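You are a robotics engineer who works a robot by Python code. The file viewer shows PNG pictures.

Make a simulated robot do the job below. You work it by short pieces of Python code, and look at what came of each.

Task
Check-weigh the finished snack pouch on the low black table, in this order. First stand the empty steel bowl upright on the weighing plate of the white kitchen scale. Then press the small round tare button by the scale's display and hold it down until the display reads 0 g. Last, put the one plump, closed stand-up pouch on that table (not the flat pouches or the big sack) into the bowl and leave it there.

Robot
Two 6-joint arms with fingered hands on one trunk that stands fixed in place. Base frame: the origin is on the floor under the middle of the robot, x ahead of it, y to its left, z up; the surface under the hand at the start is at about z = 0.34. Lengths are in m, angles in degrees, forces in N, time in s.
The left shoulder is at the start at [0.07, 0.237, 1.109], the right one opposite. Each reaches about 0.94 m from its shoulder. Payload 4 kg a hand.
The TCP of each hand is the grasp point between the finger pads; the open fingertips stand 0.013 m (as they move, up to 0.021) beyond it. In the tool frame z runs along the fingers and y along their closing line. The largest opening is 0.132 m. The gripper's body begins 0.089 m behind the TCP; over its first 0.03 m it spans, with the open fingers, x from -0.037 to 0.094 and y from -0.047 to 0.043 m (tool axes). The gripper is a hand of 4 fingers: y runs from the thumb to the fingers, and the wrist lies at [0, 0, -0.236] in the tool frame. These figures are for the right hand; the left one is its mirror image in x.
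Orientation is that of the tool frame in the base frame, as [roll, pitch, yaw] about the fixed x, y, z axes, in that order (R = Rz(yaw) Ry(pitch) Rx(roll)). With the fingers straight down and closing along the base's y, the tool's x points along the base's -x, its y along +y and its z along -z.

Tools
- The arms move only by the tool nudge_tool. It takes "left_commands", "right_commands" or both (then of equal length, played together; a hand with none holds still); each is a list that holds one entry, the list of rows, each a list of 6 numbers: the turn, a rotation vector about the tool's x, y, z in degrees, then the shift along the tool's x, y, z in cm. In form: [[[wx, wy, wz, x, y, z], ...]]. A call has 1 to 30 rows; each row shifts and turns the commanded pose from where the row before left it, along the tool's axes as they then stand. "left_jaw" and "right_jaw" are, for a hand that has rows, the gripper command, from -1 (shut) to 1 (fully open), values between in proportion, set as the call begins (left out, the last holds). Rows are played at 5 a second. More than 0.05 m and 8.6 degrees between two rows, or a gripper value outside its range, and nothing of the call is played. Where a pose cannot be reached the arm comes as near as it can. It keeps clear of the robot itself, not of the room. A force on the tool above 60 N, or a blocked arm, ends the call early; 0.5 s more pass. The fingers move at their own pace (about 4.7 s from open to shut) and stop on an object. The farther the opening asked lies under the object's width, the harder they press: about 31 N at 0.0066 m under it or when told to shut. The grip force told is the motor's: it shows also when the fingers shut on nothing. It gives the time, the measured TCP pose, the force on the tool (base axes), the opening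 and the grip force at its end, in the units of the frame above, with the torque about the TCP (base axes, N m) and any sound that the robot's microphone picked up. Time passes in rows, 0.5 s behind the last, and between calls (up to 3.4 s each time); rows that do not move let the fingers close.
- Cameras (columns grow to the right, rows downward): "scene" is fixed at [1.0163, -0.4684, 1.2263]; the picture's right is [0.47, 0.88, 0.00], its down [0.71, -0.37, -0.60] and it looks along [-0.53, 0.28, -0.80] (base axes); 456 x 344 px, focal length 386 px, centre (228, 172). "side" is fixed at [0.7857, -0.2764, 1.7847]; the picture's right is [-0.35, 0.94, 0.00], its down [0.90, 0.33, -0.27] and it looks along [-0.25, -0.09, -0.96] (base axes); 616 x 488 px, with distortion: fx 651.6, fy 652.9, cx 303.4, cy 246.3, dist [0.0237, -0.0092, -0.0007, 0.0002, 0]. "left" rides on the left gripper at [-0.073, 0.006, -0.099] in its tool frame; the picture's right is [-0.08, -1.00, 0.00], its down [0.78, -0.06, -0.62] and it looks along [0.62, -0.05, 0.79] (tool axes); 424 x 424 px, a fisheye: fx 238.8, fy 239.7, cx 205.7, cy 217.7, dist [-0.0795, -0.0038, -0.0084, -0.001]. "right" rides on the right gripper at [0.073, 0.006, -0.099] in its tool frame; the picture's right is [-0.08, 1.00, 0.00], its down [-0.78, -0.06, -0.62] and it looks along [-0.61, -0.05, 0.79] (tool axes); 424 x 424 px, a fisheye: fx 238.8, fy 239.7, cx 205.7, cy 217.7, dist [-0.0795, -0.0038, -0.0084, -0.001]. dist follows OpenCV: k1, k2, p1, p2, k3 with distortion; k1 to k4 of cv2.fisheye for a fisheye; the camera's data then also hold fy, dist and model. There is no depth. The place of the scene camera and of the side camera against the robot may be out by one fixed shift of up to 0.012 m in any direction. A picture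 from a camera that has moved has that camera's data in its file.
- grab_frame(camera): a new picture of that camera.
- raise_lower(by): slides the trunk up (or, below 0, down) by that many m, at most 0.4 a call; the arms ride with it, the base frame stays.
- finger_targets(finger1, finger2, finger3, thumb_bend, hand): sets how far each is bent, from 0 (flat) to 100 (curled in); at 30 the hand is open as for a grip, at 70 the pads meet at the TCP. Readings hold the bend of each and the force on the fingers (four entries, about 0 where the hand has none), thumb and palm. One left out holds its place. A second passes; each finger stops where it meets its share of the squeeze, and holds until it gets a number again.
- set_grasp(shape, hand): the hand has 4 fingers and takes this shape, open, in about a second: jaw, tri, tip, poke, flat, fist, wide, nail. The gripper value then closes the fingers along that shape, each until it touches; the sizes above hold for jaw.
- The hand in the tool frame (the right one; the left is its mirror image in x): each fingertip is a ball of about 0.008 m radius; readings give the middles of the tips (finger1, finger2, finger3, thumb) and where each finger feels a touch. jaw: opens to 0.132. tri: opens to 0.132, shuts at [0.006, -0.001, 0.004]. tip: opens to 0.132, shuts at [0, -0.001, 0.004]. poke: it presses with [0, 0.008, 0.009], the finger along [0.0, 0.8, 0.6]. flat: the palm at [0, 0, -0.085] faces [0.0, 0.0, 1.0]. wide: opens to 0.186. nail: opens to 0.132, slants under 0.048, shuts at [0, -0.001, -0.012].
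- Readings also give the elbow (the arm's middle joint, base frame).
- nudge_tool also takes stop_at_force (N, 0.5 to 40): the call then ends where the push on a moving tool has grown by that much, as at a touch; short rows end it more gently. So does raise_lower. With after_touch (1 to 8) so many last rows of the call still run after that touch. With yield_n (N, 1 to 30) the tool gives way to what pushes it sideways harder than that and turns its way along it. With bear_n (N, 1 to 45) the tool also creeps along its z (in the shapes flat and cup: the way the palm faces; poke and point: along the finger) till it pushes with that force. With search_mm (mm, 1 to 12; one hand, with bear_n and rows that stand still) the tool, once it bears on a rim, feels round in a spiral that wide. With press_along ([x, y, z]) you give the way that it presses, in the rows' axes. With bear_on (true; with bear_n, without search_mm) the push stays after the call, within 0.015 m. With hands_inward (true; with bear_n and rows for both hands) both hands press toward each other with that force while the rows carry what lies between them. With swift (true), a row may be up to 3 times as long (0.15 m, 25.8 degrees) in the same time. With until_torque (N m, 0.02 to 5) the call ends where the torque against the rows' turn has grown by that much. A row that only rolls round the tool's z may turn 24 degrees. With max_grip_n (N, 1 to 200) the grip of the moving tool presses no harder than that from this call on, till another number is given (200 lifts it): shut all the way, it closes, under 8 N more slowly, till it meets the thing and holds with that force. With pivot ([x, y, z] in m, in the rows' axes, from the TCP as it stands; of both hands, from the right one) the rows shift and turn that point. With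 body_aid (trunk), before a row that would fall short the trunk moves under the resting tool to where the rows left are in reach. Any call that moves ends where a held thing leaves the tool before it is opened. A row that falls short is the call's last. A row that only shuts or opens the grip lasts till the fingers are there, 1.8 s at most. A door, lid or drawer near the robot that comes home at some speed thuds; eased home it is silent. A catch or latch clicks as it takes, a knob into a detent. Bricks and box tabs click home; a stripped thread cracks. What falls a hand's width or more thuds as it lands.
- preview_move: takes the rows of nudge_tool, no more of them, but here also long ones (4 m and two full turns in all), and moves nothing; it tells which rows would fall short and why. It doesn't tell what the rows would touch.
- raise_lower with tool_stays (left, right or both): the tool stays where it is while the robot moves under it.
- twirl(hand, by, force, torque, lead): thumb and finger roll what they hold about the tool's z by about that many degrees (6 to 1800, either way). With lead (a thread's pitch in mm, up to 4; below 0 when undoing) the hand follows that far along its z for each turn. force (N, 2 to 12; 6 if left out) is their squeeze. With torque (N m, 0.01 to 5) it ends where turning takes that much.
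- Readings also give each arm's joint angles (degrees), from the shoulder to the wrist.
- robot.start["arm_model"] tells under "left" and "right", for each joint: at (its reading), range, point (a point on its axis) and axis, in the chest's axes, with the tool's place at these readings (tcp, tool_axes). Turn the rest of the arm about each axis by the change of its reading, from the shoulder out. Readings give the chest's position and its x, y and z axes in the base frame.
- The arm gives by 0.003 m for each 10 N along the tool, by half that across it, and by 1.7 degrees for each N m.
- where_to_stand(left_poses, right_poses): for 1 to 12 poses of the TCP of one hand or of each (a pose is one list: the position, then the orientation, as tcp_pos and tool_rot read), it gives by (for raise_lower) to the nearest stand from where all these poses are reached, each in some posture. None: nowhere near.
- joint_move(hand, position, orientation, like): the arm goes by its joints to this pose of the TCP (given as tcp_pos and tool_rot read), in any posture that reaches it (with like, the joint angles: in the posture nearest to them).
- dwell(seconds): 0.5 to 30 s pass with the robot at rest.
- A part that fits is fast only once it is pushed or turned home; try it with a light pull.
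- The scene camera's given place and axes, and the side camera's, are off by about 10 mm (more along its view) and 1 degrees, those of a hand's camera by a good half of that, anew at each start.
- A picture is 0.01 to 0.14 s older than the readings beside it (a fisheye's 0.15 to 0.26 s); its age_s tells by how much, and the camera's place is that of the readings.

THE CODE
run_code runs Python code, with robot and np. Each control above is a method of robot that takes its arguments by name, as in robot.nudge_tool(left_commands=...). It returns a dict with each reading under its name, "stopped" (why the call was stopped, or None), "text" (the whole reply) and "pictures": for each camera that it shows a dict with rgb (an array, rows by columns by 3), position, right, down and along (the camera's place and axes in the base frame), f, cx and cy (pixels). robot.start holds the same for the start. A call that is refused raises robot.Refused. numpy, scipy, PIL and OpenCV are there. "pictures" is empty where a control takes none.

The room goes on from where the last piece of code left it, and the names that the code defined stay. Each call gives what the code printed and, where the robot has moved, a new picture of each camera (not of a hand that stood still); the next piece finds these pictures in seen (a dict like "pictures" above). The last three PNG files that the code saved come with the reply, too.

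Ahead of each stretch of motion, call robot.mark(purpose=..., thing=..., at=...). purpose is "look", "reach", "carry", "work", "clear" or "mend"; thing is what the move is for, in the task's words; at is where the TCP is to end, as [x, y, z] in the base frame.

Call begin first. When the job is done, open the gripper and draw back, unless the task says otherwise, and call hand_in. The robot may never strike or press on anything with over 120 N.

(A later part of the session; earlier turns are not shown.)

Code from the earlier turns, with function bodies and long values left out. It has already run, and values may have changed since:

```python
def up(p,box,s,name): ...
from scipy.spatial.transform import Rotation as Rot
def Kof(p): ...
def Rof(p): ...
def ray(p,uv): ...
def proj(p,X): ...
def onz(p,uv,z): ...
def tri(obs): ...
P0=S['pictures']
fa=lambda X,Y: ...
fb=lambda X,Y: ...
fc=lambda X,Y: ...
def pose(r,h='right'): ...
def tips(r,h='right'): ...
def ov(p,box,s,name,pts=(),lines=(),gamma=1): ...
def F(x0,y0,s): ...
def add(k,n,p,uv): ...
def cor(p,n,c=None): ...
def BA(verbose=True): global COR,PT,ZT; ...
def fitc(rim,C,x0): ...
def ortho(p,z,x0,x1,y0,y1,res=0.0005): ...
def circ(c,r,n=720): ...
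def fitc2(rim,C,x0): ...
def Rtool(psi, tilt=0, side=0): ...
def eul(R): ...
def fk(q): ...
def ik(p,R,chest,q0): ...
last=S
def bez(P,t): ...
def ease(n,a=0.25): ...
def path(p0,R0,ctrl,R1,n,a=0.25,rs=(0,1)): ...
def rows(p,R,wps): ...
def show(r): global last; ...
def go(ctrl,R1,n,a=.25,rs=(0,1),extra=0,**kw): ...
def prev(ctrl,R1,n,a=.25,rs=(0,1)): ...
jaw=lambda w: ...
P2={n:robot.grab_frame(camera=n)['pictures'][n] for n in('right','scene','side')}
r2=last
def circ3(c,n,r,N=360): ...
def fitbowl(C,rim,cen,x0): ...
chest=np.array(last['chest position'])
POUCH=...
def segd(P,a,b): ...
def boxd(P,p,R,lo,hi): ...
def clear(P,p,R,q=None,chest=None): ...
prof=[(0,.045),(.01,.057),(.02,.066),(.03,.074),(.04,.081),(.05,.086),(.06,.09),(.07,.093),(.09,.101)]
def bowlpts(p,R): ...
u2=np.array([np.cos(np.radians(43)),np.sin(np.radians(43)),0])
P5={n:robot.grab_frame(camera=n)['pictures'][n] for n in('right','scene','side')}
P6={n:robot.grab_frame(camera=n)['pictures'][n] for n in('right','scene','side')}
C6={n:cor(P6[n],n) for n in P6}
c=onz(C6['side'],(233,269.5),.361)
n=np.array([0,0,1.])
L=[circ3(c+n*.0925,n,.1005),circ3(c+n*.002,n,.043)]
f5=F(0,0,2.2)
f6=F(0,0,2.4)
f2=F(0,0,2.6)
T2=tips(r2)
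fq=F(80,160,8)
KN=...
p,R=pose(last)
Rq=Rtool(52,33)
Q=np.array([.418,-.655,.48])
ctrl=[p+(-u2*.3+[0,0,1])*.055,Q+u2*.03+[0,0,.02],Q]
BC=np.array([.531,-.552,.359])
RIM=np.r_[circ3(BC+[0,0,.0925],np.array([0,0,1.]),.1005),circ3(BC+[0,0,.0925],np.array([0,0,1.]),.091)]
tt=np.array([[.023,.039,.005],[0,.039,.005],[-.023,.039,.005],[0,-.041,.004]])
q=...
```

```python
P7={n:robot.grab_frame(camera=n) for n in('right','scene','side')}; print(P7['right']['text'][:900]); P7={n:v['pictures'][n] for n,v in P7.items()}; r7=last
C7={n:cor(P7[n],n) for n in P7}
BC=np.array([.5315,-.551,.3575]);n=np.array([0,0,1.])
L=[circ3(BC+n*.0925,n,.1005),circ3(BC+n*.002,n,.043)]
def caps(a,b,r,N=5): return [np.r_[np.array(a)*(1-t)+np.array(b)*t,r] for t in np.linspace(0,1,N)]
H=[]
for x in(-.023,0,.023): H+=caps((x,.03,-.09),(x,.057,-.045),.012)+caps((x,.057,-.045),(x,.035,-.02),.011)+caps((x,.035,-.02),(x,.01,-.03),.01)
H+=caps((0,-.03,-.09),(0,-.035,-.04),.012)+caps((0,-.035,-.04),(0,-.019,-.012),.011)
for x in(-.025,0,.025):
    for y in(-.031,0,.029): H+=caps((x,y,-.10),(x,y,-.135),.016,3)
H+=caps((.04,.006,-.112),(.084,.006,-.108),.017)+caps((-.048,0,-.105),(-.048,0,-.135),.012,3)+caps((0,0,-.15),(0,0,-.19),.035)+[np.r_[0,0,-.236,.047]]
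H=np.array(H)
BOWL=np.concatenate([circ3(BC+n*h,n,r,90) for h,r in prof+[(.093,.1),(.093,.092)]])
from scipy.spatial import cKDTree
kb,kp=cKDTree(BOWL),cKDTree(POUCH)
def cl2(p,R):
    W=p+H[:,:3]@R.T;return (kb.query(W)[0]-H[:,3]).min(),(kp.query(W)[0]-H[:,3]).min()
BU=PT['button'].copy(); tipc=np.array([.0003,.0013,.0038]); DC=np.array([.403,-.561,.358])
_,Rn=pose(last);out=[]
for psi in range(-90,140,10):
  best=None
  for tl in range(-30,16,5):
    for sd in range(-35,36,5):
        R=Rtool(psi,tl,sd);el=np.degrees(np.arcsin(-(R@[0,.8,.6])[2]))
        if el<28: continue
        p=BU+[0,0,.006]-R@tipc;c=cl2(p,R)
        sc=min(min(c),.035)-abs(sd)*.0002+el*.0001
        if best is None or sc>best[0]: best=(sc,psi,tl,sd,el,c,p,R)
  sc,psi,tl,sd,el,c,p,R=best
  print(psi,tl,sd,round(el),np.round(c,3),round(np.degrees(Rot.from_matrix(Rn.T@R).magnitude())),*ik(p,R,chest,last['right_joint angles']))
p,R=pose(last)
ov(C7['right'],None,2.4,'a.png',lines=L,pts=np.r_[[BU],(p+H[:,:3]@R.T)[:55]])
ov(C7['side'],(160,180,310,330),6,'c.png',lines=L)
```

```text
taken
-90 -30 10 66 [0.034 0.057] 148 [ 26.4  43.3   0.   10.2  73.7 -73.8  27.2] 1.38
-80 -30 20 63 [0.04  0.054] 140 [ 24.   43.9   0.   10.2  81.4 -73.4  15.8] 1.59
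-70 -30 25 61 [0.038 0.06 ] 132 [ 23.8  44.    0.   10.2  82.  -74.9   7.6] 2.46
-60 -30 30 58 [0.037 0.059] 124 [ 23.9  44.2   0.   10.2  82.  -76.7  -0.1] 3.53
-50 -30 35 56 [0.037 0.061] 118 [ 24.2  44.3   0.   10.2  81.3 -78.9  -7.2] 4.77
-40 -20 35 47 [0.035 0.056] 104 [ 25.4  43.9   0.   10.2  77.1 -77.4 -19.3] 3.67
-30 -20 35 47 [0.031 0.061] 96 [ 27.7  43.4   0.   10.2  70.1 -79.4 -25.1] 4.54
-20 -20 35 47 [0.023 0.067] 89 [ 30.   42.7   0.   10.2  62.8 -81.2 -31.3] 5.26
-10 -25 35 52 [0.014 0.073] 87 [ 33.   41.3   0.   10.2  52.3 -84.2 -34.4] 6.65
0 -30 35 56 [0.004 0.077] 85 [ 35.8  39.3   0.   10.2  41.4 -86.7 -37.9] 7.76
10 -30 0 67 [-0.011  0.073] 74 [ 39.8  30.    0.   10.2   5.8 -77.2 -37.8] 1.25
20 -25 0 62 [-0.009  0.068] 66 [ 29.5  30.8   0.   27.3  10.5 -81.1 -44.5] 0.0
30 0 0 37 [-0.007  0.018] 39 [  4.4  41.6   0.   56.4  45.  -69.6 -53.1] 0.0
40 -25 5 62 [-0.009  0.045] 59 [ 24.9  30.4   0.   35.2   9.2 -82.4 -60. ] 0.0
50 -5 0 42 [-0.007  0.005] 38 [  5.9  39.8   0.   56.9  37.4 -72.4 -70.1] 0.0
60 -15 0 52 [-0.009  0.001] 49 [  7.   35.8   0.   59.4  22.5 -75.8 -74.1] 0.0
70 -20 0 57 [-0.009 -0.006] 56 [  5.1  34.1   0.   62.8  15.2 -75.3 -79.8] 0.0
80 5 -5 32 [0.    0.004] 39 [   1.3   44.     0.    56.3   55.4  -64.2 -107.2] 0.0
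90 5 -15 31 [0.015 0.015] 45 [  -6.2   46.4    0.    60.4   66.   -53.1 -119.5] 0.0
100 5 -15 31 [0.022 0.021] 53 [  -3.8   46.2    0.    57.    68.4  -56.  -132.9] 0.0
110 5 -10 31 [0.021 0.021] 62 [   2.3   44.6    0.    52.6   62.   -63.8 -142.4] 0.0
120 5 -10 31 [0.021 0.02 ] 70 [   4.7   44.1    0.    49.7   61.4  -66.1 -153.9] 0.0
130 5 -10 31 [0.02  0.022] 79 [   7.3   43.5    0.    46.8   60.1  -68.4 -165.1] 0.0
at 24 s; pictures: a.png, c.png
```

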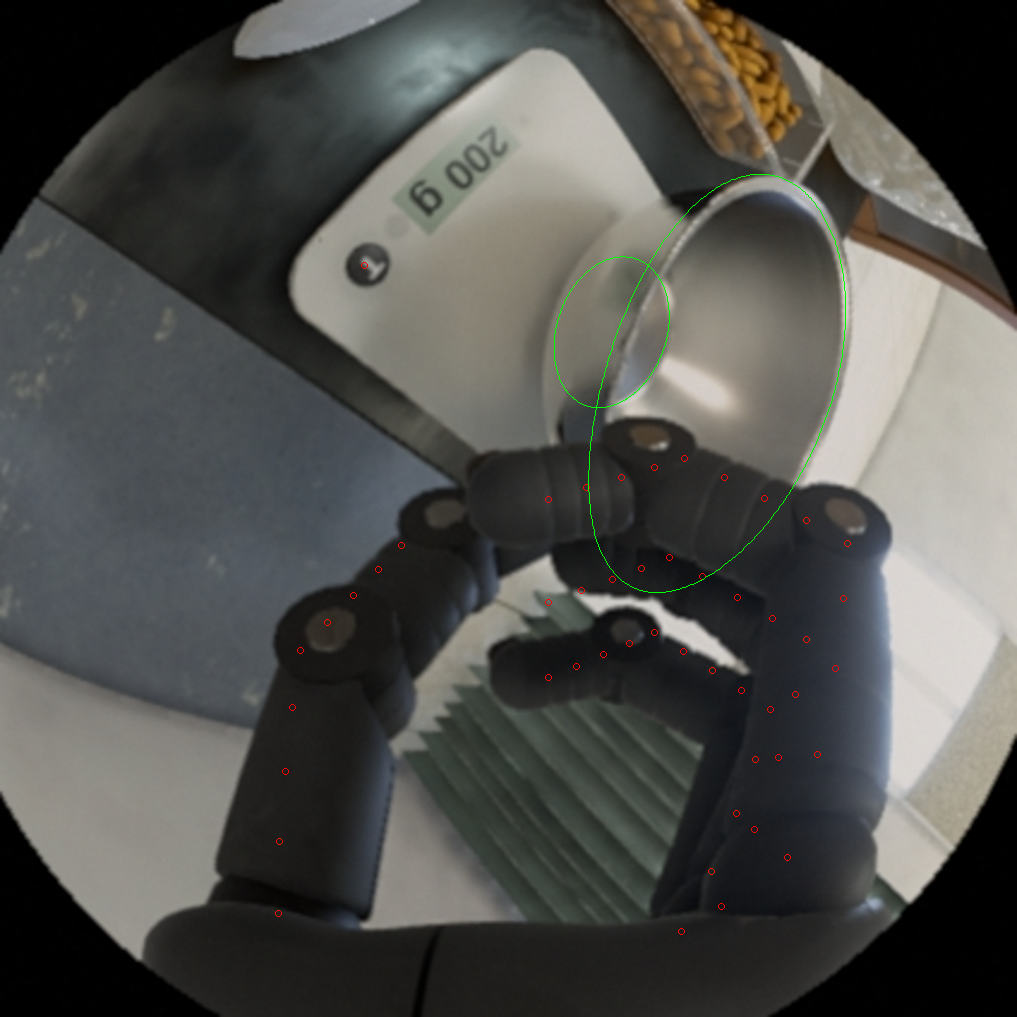

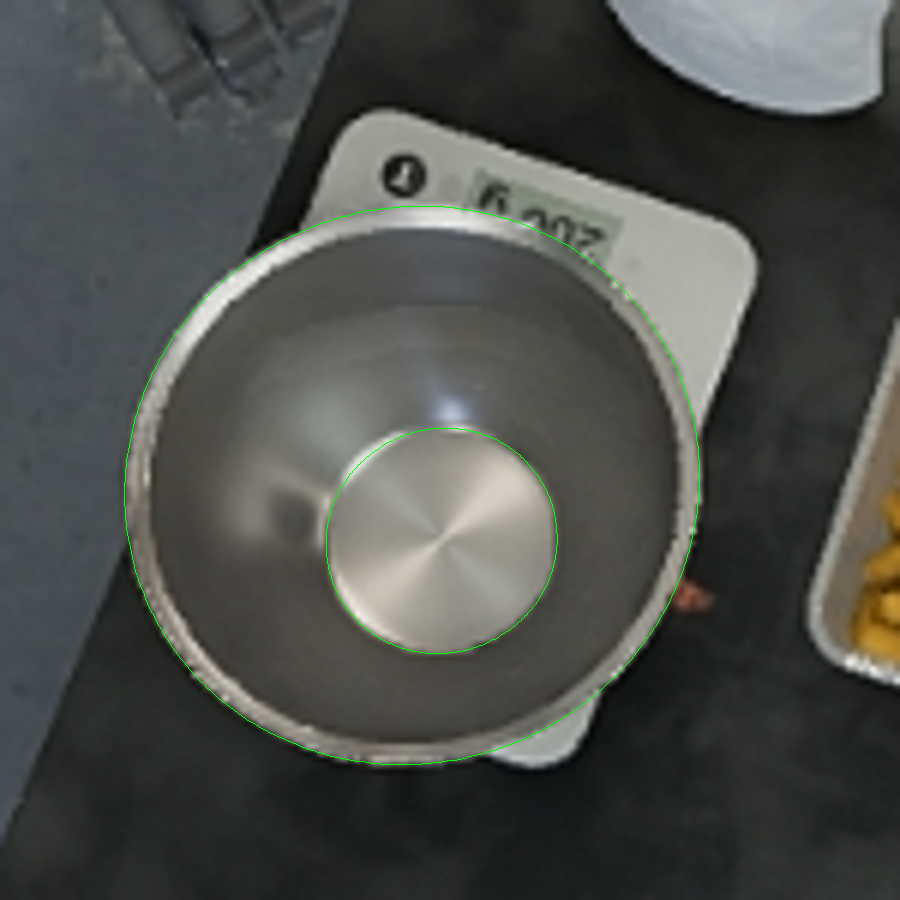

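```python
add('button','right',P7['right'],f6(367,264)); BA(False); BU=PT['button'].copy(); print(BU)
Rb=Rtool(101,5,-14)
PB=BU+[0,0,.008]-Rb@tipc
hov=PB+[0,0,.014]
p,R=pose(last)
ctrl=[np.array([.408,-.665,.44]),hov+[0,-.008,.035],hov]
q=last['right_joint angles']
for a,b in path(p,R,ctrl,Rb,11,rs=(0,.9))+[(PB-[0,0,.004],Rb)]:
    q,e=ik(a,b,chest,q)
    print(a,np.round(cl2(a,b),3),q,e,clear(POUCH,a,b,q,chest)['fore'])
print(np.linalg.norm(np.array(rows(p,R,path(p,R,ctrl,Rb,11,rs=(0,.9))))[:,:3],axis=1))
prev(ctrl,Rb,11,rs=(0,.9))
```

```text
[ 0.4029 -0.6166  0.3596]
[ 0.4162 -0.656   0.475 ] [0.059 0.049] [   3.7   55.9    0.    43.7   96.5  -73.4 -104.5] 0.0 0.138
[ 0.4146 -0.6569  0.4685] [0.053 0.049] [   4.1   55.4    0.    43.5   94.2  -73.1 -107.6] 0.0 0.134
[ 0.4121 -0.6562  0.4575] [0.043 0.049] [   3.9   54.6    0.    44.4   91.   -71.9 -112.1] 0.0 0.126
[ 0.4094 -0.6524  0.4459] [0.032 0.048] [   2.4   54.     0.    47.    88.   -69.8 -116. ] 0.0 0.116
[ 0.4072 -0.6465  0.4351] [0.021 0.046] [   0.3   53.4    0.    50.5   84.9  -67.4 -119. ] 0.0 0.103
[ 0.4055 -0.6396  0.4249] [0.013 0.044] [  -1.9   52.7    0.    54.3   81.5  -64.9 -121.7] 0.0 0.09
[ 0.4041 -0.6324  0.4147] [0.01  0.039] [  -3.9   51.9    0.    57.7   77.6  -62.5 -124.3] 0.0 0.076
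[ 0.4032 -0.6258  0.4042] [0.011 0.029] [  -5.4   50.8    0.    60.6   73.3  -60.2 -127. ] 0.0 0.061
[ 0.4027 -0.621   0.3939] [0.016 0.023] [  -6.2   49.5    0.    62.2   69.3  -58.3 -129.6] 0.0 0.047
[ 0.4026 -0.6188  0.3875] [0.016 0.022] [  -5.6   48.6    0.    61.2   68.6  -58.1 -130.2] 0.0 0.041
[ 0.4026 -0.6183  0.3853] [0.017 0.021] [  -5.4   48.3    0.    60.8   68.4  -58.  -130.4] 0.0 0.039
[ 0.4026 -0.6183  0.3673] [0.021 0.021] [  -2.8   45.9    0.    56.3   67.1  -57.3 -133.6] 0.0 0.024
[1.3076 3.9227 6.5378 7.1916 7.1916 7.1916 7.1916 7.1916 5.8186 0.
 0.    ]
every row is in reach
right fingertips at the last pose, as now bent (base frame): [[0.372, -0.616, 0.412], [0.395, -0.609, 0.413], [0.417, -0.609, 0.421], [0.404, -0.616, 0.383]]
at 24 s; pictures: scene, side
```

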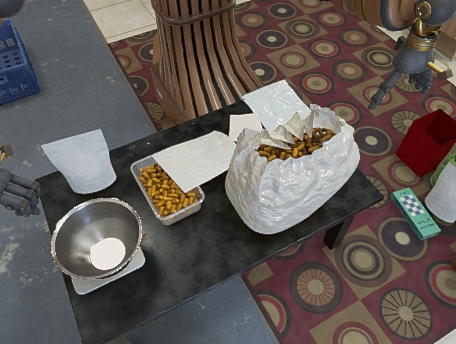

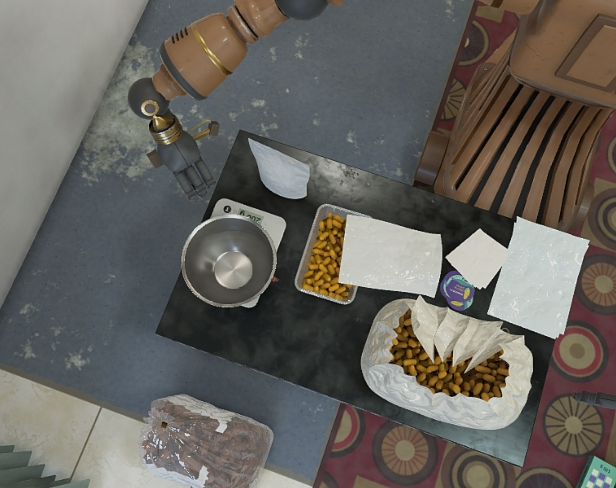

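```python
def fore(q,chest):
    J=fk(q)[2]+chest;d=(J[5]-J[4]);d/=np.linalg.norm(d)
    return round(segd(POUCH,J[4]-d*.08,J[5])-.048,3)
J=fk(r2['right_joint angles'])[2]+chest;d=(J[5]-J[4]);d/=np.linalg.norm(d)
ov(cor(P2['side'],'side'),(180,20,420,300),4,'a.png',lines=[circ3(J[5]-d*s,d,.048,40) for s in np.arange(0,.33,.04)])
for psi,tl,sd in[(101,5,-14),(101,8,-12),(105,8,-10),(110,8,-10),(105,5,-10),(110,5,-10)]:
    Rb=Rtool(psi,tl,sd);PB=BU+[0,0,.008]-Rb@tipc
    o=[]
    for dz in(.012,-.005):
        q,e=ik(PB+[0,0,dz],Rb,chest,last['right_joint angles']);o+=[np.round(cl2(PB+[0,0,dz],Rb),3),fore(q,chest)]
    print(psi,tl,sd,o,q)
Rb=Rtool(104,7,-11);PB=BU+[0,0,.008]-Rb@tipc;hov=PB+[0,0,.012]
p,R=pose(last)
ctrl=[np.array([.402,-.668,.43]),hov+[-.004,-.016,.02],hov]
q=last['right_joint angles']
for a,b in path(p,R,ctrl,Rb,11,rs=(0,.92)):
    q,e=ik(a,b,chest,q)
    print(a,np.round(cl2(a,b),3),fore(q,chest))
```

```text
101 5 -14 [array([0.017, 0.021]), 0.048, array([0.021, 0.021]), 0.034] [  -2.6   45.8    0.    56.1   67.   -57.3 -133.8]
101 8 -12 [array([0.015, 0.024]), 0.054, array([0.019, 0.024]), 0.04] [   1.5   45.1    0.    51.2   67.   -61.8 -136.5]
105 8 -10 [array([0.016, 0.024]), 0.057, array([0.018, 0.024]), 0.043] [   4.3   44.3    0.    49.    63.9  -64.9 -140.4]
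110 8 -10 [array([0.02 , 0.023]), 0.058, array([0.021, 0.023]), 0.045] [   5.8   44.     0.    47.3   63.3  -66.2 -146.1]
105 5 -10 [array([0.017, 0.022]), 0.053, array([0.019, 0.022]), 0.039] [   1.3   44.6    0.    53.6   61.8  -62.5 -136.7]
110 5 -10 [array([0.02 , 0.021]), 0.055, array([0.021, 0.021]), 0.04] [   2.4   44.4    0.    52.2   61.8  -63.6 -142.6]
[ 0.416  -0.6561  0.475 ] [0.059 0.049] 0.151
[ 0.414  -0.6574  0.4683] [0.053 0.05 ] 0.147
[ 0.4107 -0.6582  0.4569] [0.044 0.053] 0.139
[ 0.4075 -0.657   0.4443] [0.034 0.056] 0.129
[ 0.4048 -0.6535  0.432 ] [0.025 0.058] 0.117
[ 0.4028 -0.6478  0.4203] [0.018 0.054] 0.104
[ 0.4016 -0.6406  0.4095] [0.015 0.042] 0.09
[ 0.4013 -0.6324  0.3993] [0.015 0.032] 0.077
[ 0.4018 -0.6245  0.3904] [0.017 0.025] 0.063
[ 0.4025 -0.6199  0.385 ] [0.017 0.023] 0.056
[ 0.4029 -0.6184  0.3832] [0.017 0.023] 0.054
at 24 s; pictures: a.png
```

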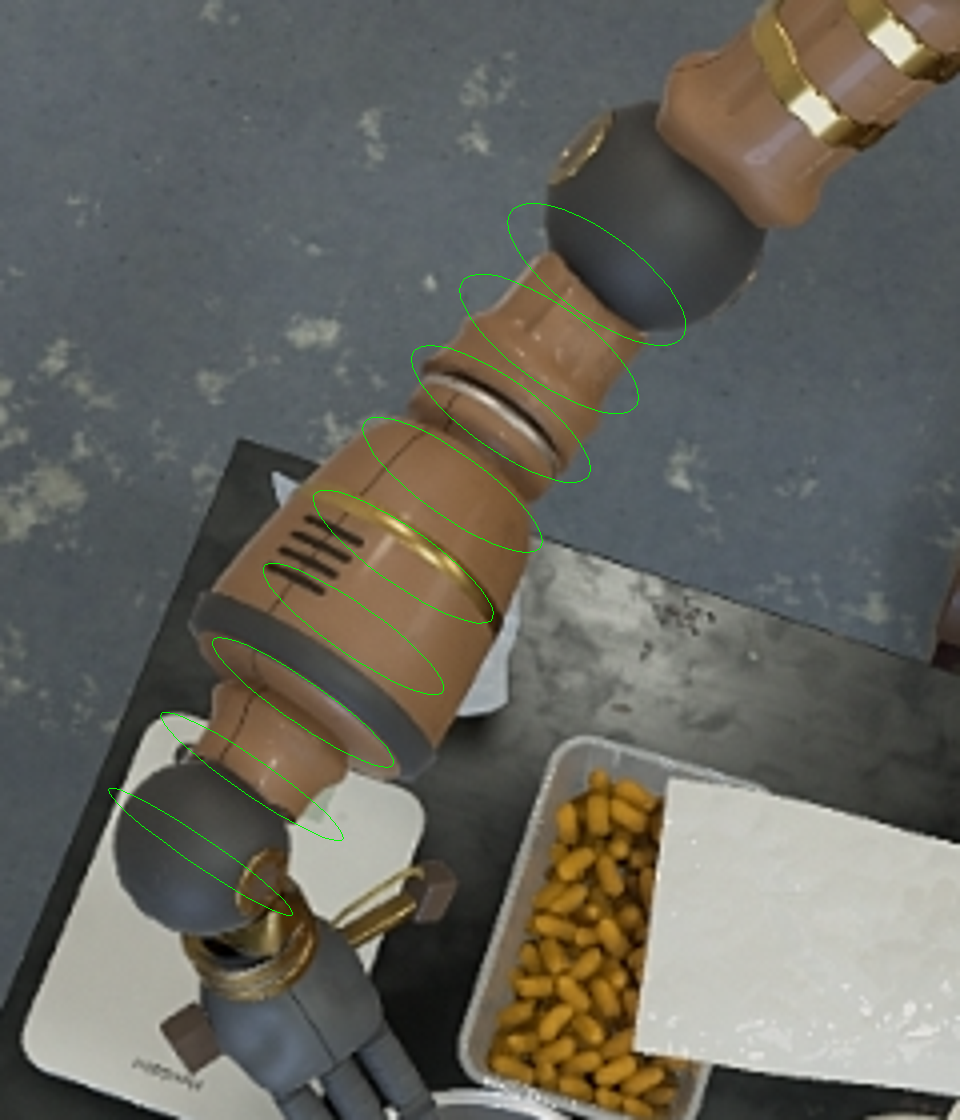

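```python
Rb=Rtool(108,7,-10);PB=BU+[0,0,.008]-Rb@tipc;hov=PB+[0,0,.012]
ctrl=[np.array([.402,-.668,.43]),hov+[-.004,-.016,.02],hov]
robot.mark(purpose='reach',thing='tare button',at=[float(x) for x in hov])
r=go(ctrl,Rb,12,rs=(0,.92))
P8={n:robot.grab_frame(camera=n)['pictures'][n] for n in('right','scene','side')}; r8=last
C8={n:cor(P8[n],n) for n in P8}
print(tips(last)[3]-BU)
X=[BU,tips(last)[3]]
ov(C8['right'],None,2.4,'a.png',pts=X,gamma=.7)
ov(C8['scene'],(0,110,150,270),6,'b.png',pts=X)
ov(C8['side'],(170,100,320,270),6,'c.png',pts=X)
```

```text
stopped: None
time: 27.1
right_tcp_pos: [0.404, -0.6166, 0.3835]
right_tool_rot: [172.7, 9.8, -163.2]
right_wrist_force: [0.1, -0.2, 0.1]
right_moment: [0.06, 0.01, 0.01]
right_width: 0.0002
right_gripper_force: 0.0
right_shape: poke
right_bend: [81.0, 80.0, 80.0, 34.0]
right_finger forces: [0.1, 0.0, 0.0, 0.0, 0.0, 0.1]
right_fingertips: [[0.023, 0.011, -0.033], [0.0006, 0.0108, -0.0332], [-0.0231, 0.0106, -0.0337], [0.0002, -0.0001, 0.0037]]
right_joint angles: [2.8, 45.5, 0.0, 52.7, 63.8, -66.1, -140.6]
right_elbow: [0.1142, -0.4954, 0.7628]
right joints allow a turn about the tool's z of: [310.0, -30.0]
trunk travel left (down, up): [-0.491, 0.449]
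chest position: [0.0016, -0.0001, 1.0138]
[0.0014 0.0004 0.0202]
at 27 s; pictures: scene, right, side, a.png, b.png, c.png
```

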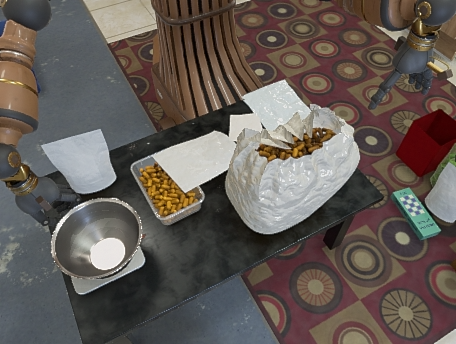

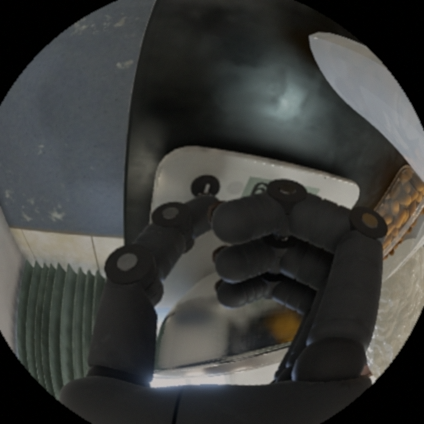

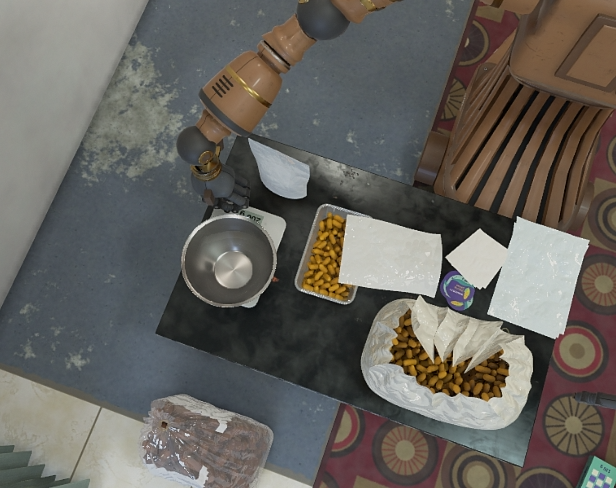

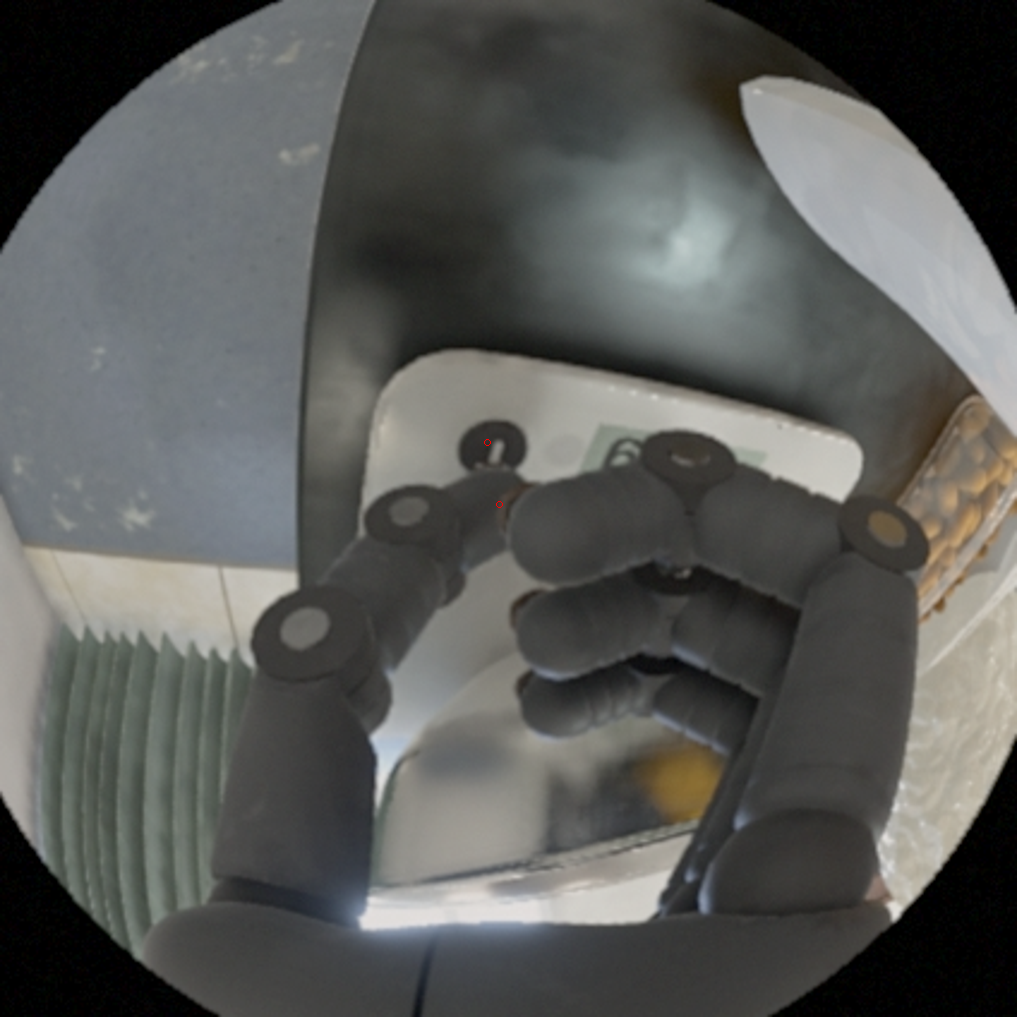

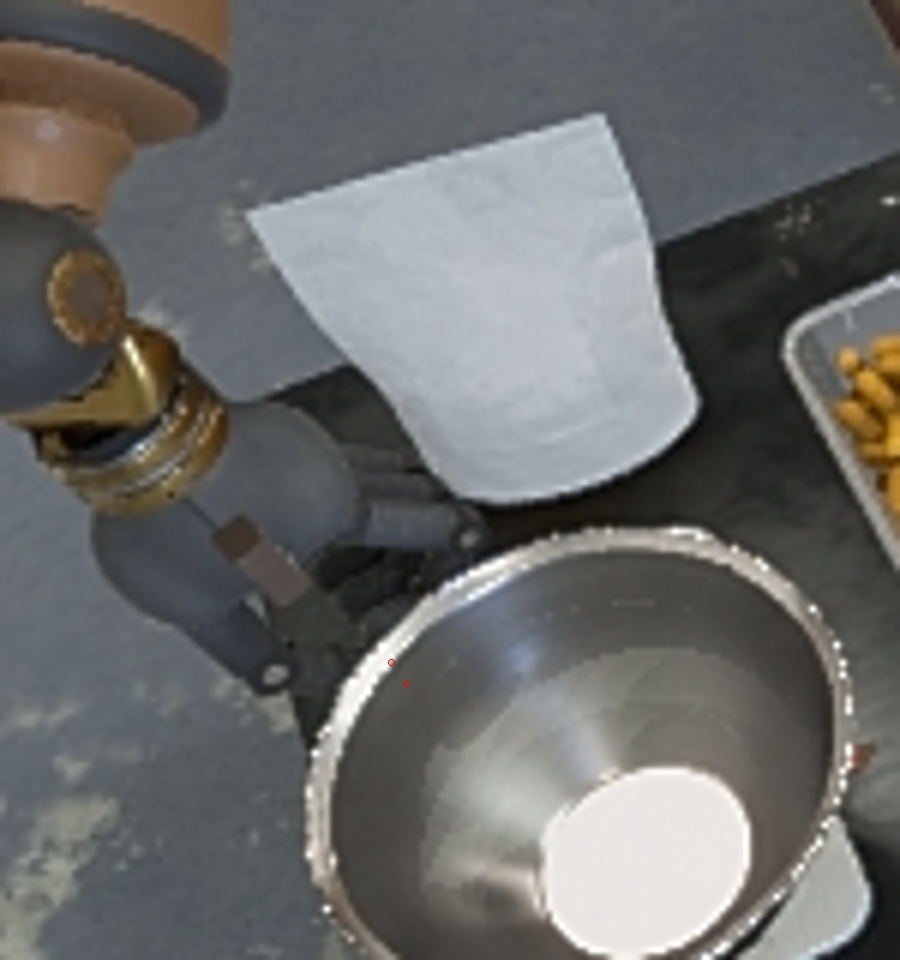

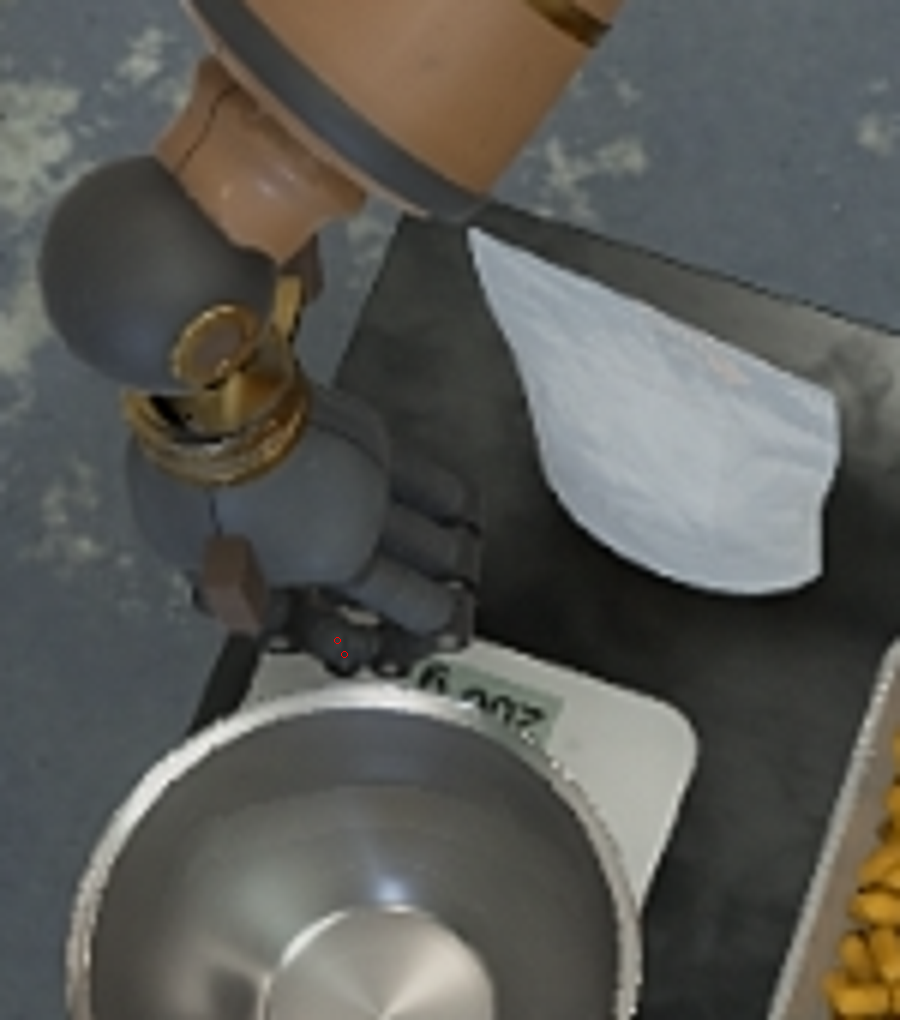

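```python
p,R=pose(last)
tgt=p+[0,0.0005,-.019]
robot.mark(purpose='work',thing='tare button',at=[float(x) for x in p+[0,0,-.015]])
wp=[(p+(tgt-p)*s/.019,R) for s in np.cumsum([.003,.003,.002,.002]+[.001]*9)]
show(robot.nudge_tool(right_commands=[rows(p,R,wp)],stop_at_force=4))
s1=robot.grab_frame(camera='side')['pictures']['side']
show(robot.dwell(seconds=1.0))
P9={n:robot.grab_frame(camera=n)['pictures'][n] for n in('right','side')}
print(tips(last)[3]-BU)
ov(P9['right'],(130,120,370,280),4,'a.png',gamma=.7)
ov(s1,(205,185,295,245),10,'b.png')
ov(P9['side'],(205,185,295,245),10,'c.png')
```

```text
stopped: stopped in row 8 (right hand): the force on the tool changed by as much as was asked; the commanded pose now lies on the row's line, as far along as the tool got
time: 29.3
right_tcp_pos: [0.4032, -0.6174, 0.3734]
right_tool_rot: [172.7, 9.8, -163.2]
right_wrist_force: [0.2, 1.7, 1.9]
right_moment: [-0.01, 0.0, 0.0]
right_width: 0.0002
right_gripper_force: 0.0
right_shape: poke
right_bend: [81.0, 80.0, 80.0, 34.0]
right_finger forces: [0.0, 0.0, 0.1, 0.0, 2.0, 0.1]
right_fingertips: [[0.023, 0.011, -0.033], [0.0006, 0.0108, -0.0332], [-0.0231, 0.0106, -0.0337], [-0.0001, 0.0011, 0.0026]]
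right_touch: [-, -, -, [0.0059, 0.0041, 0.0151]]
right_joint angles: [4.5, 44.3, 0.0, 49.7, 62.8, -65.4, -142.4]
right_elbow: [0.1228, -0.4875, 0.7557]
right joints allow a turn about the tool's z of: [310.0, -30.0]
trunk travel left (down, up): [-0.492, 0.448]
chest position: [0.0015, 0.0001, 1.0137]
heard: click
stopped in row 8 (right hand): the force on the tool changed by as much as was asked; the commanded pose now lies on the row's line, as far along as the tool got
stopped: None
time: 30.3
right_tcp_pos: [0.4032, -0.6173, 0.3736]
right_tool_rot: [172.7, 9.8, -163.2]
right_wrist_force: [-0.1, 1.3, 2.1]
right_mean force: [0.09, 0.6, 2.04]
right_moment: [0.03, 0.0, -0.01]
right_width: 0.0002
right_gripper_force: 0.1
right_shape: poke
right_bend: [81.0, 80.0, 80.0, 34.0]
right_finger forces: [0.1, 0.1, 0.1, 0.0, 2.3, 0.0]
right_fingertips: [[0.023, 0.011, -0.033], [0.0006, 0.0108, -0.0332], [-0.0231, 0.0106, -0.0337], [0.0001, 0.0, 0.0048]]
right_touch: [-, -, -, [0.0061, 0.0031, 0.0144]]
right_joint angles: [4.4, 44.3, 0.0, 49.8, 62.8, -65.5, -142.4]
right_elbow: [0.1228, -0.4875, 0.7557]
trunk travel left (down, up): [-0.492, 0.448]
chest position: [0.0014, 0.0001, 1.0138]
[0.0008 0.0001 0.0093]
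at 30 s; pictures: scene, right, side, a.png, b.png, c.png
```

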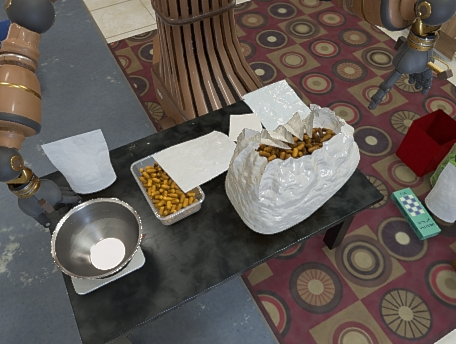

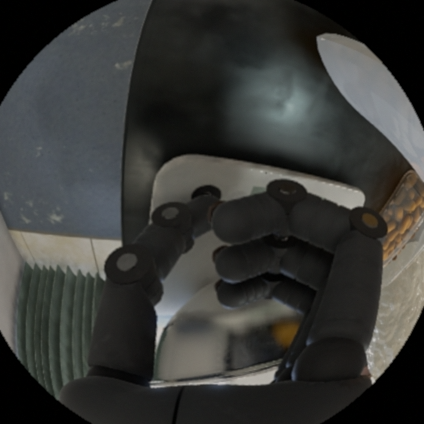

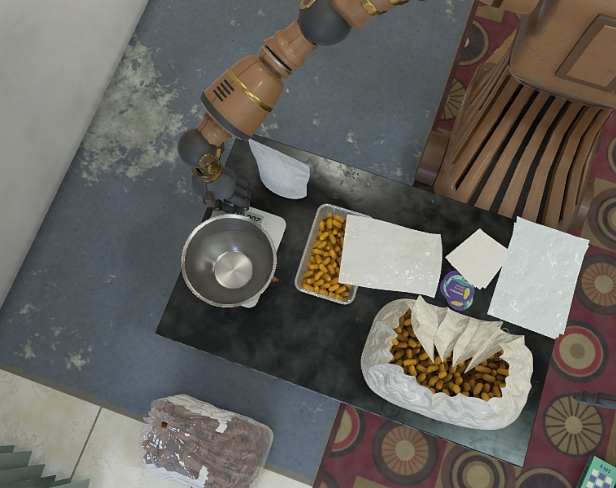

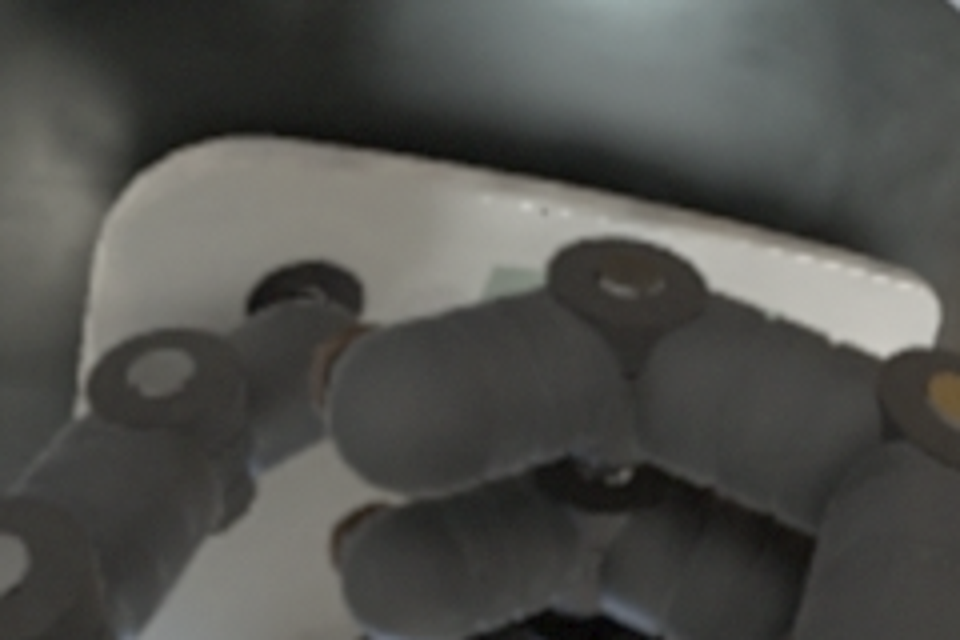

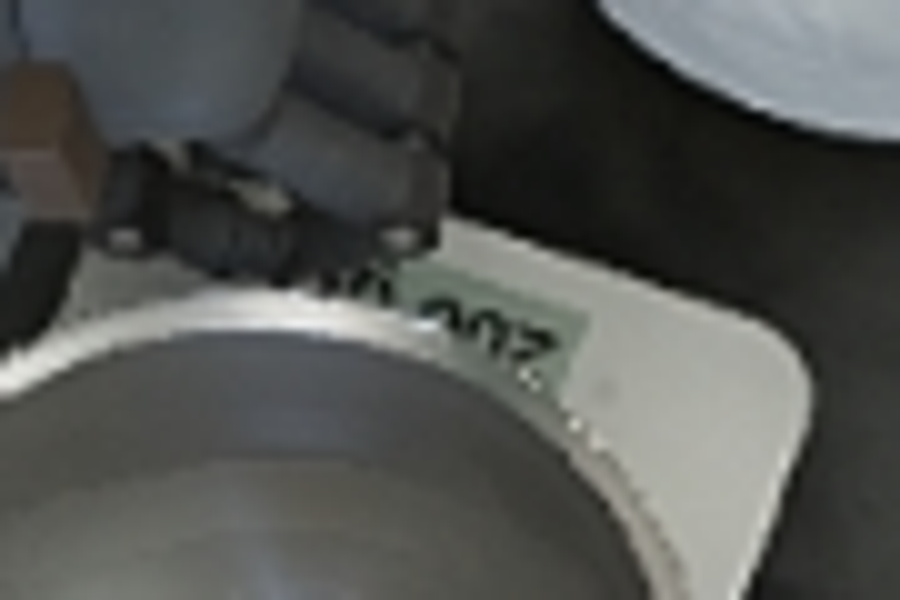

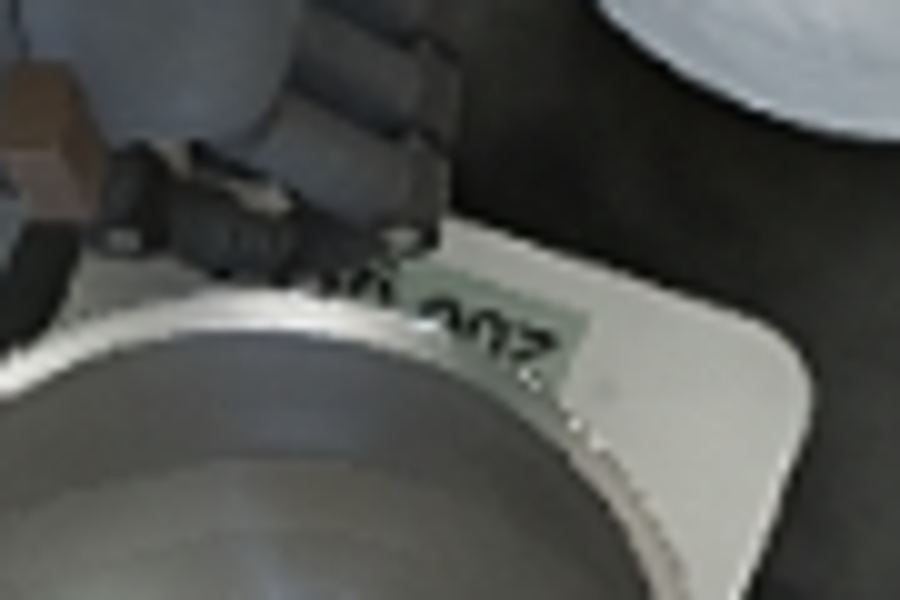

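```python
p,R=pose(last)
show(robot.nudge_tool(right_commands=[rows(p,R,[(p-[0,0,.0005],R),(p-[0,0,.001],R)])+[[0.]*6]*6]))
s1=robot.grab_frame(camera='side')['pictures']['side']
ov(s1,(205,185,295,245),10,'b.png')
```

```text
stopped: None
time: 31.9
right_tcp_pos: [0.4032, -0.6174, 0.3733]
right_tool_rot: [172.8, 9.8, -163.2]
right_wrist_force: [-0.9, 0.0, 3.8]
right_mean force: [0.16, 0.22, 3.93]
right_moment: [0.01, 0.04, 0.01]
right_width: 0.0002
right_gripper_force: 0.0
right_shape: poke
right_bend: [81.0, 80.0, 80.0, 34.0]
right_finger forces: [0.0, 0.0, 0.0, 0.0, 3.7, 0.1]
right_fingertips: [[0.023, 0.011, -0.033], [0.0006, 0.0108, -0.0332], [-0.0231, 0.0106, -0.0337], [0.0001, 0.0, 0.0048]]
right_touch: [-, -, -, [0.0048, 0.0034, 0.0142]]
right_joint angles: [4.5, 44.2, 0.0, 49.7, 62.8, -65.4, -142.5]
right_elbow: [0.1228, -0.4875, 0.7557]
right joints allow a turn about the tool's z of: [310.0, -30.0]
trunk travel left (down, up): [-0.492, 0.448]
chest position: [0.0014, 0.0002, 1.0138]
at 32 s; pictures: scene, side, b.png
```

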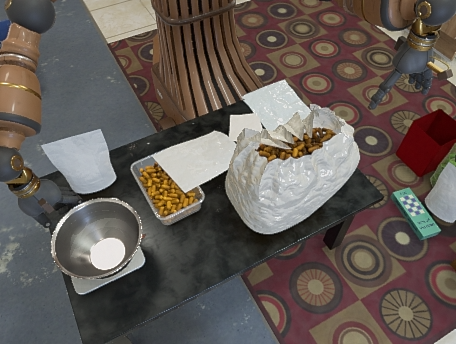

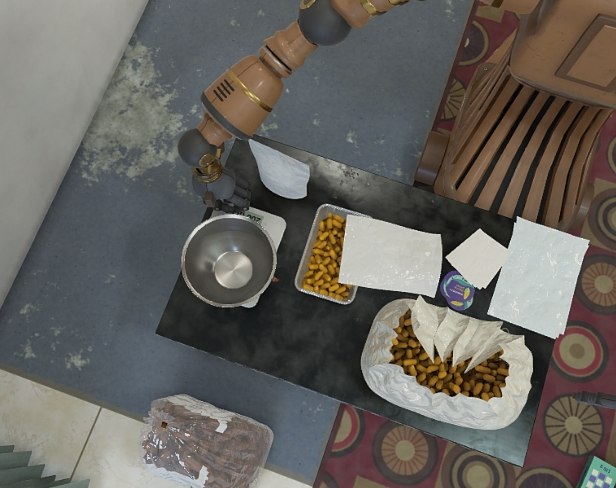

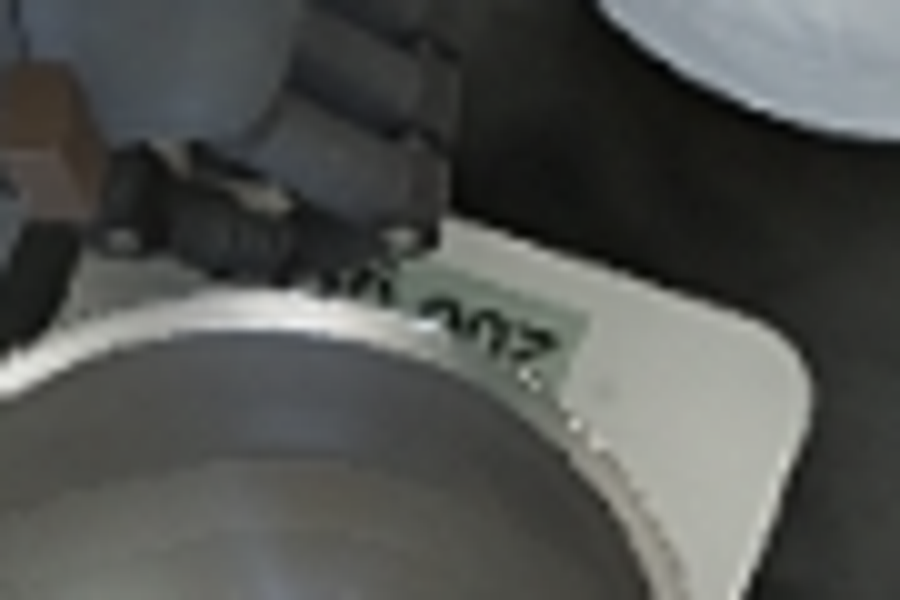

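```python
ref=s1['rgb'][214:225,250:263].astype(float).mean(2)
for i in range(4):
    r=robot.dwell(seconds=1.0); last=r
    s2=robot.grab_frame(camera='side')['pictures']['side']
    cur=s2['rgb'][214:225,250:263].astype(float).mean(2)
    cc=np.corrcoef(ref.ravel(),cur.ravel())[0,1]
    print(r['time'],r['right_mean force'],r.get('heard'),round(cc,3))
    if cc<.85: break
ov(s2,(205,185,295,245),10,'b.png')
```

```text
32.9 [-0.45, -0.01, 3.47] None 1.0
33.9 [-0.24, 0.02, 4.31] None 1.0
34.9 [-0.45, 0.09, 4.04] None 0.999
35.9 [0.13, 0.06, 3.96] None 0.999
at 36 s; pictures: scene, side, b.png
```

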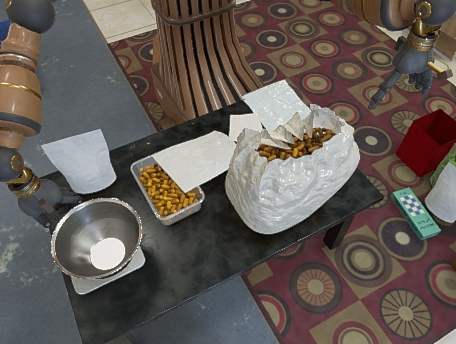

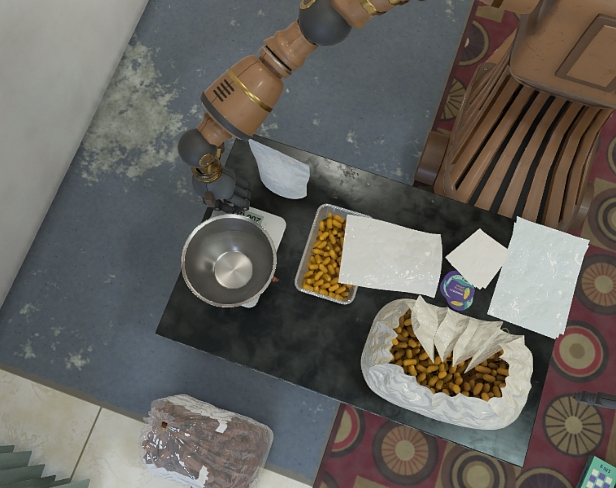

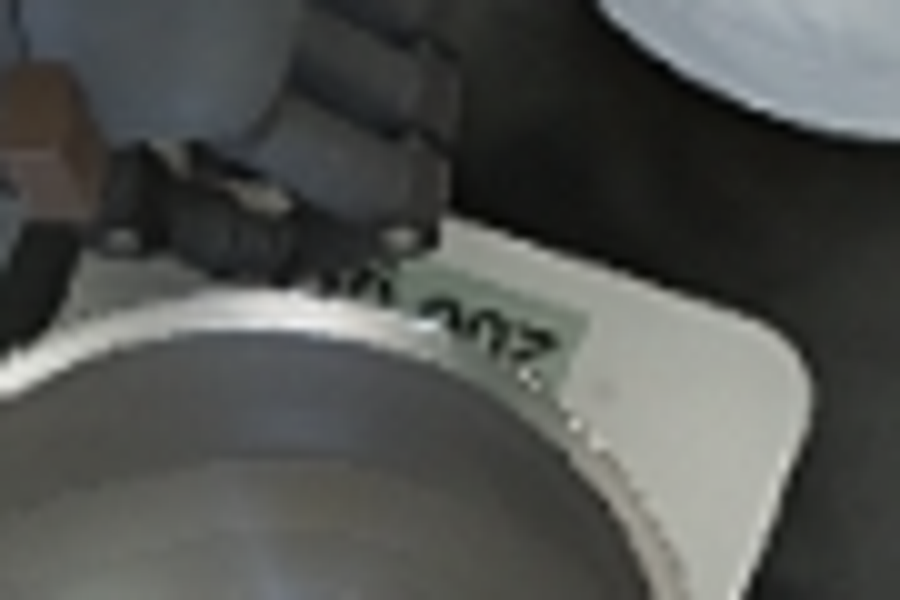

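```python
p,R=pose(last)
show(robot.nudge_tool(right_commands=[rows(p,R,[(p-[0,0,.0005*k],R) for k in(1,2,3)])+[[0.]*6]*5]))
def disp():
    s2=robot.grab_frame(camera='side')['pictures']['side']
    return s2,np.corrcoef(ref.ravel(),s2['rgb'][214:225,250:263].astype(float).mean(2).ravel())[0,1]
s2,cc=disp();print(cc)
for i in range(3):
    if cc<.85: break
    r=robot.dwell(seconds=1.0); last=r
    s2,cc=disp()
    print(r['time'],r['right_mean force'],r.get('heard'),round(cc,3))
ov(s2,(205,185,295,245),10,'b.png')
ov(robot.grab_frame(camera='right')['pictures']['right'],(130,120,370,280),4,'a.png',gamma=.7)
```

```text
stopped: None
time: 37.8
right_tcp_pos: [0.4038, -0.6182, 0.3736]
right_tool_rot: [172.8, 9.8, -163.2]
right_wrist_force: [-0.1, 0.0, 6.3]
right_mean force: [0.09, -0.43, 6.8]
right_moment: [0.06, -0.02, 0.02]
right_width: 0.0002
right_gripper_force: 0.0
right_shape: poke
right_bend: [81.0, 80.0, 80.0, 34.0]
right_finger forces: [0.1, 0.0, 0.0, 0.0, 6.1, 0.0]
right_fingertips: [[0.023, 0.011, -0.033], [0.0006, 0.0108, -0.0332], [-0.0231, 0.0106, -0.0337], [-0.0008, 0.0018, 0.003]]
right_touch: [-, -, -, [0.0059, 0.0048, 0.0141]]
right_joint angles: [4.8, 44.2, 0.0, 49.2, 62.7, -65.4, -142.8]
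right_elbow: [0.1258, -0.4852, 0.7567]
right joints allow a turn about the tool's z of: [310.0, -30.0]
trunk travel left (down, up): [-0.492, 0.448]
chest position: [-0.0005, -0.0004, 1.0139]
0.999480155647699
38.8 [-0.37, 0.6, 6.27] None 0.999
39.8 [-0.83, 0.68, 7.49] None 0.999
40.8 [-0.5, 0.83, 7.21] None 0.999
at 41 s; pictures: scene, side, b.png, a.png
```

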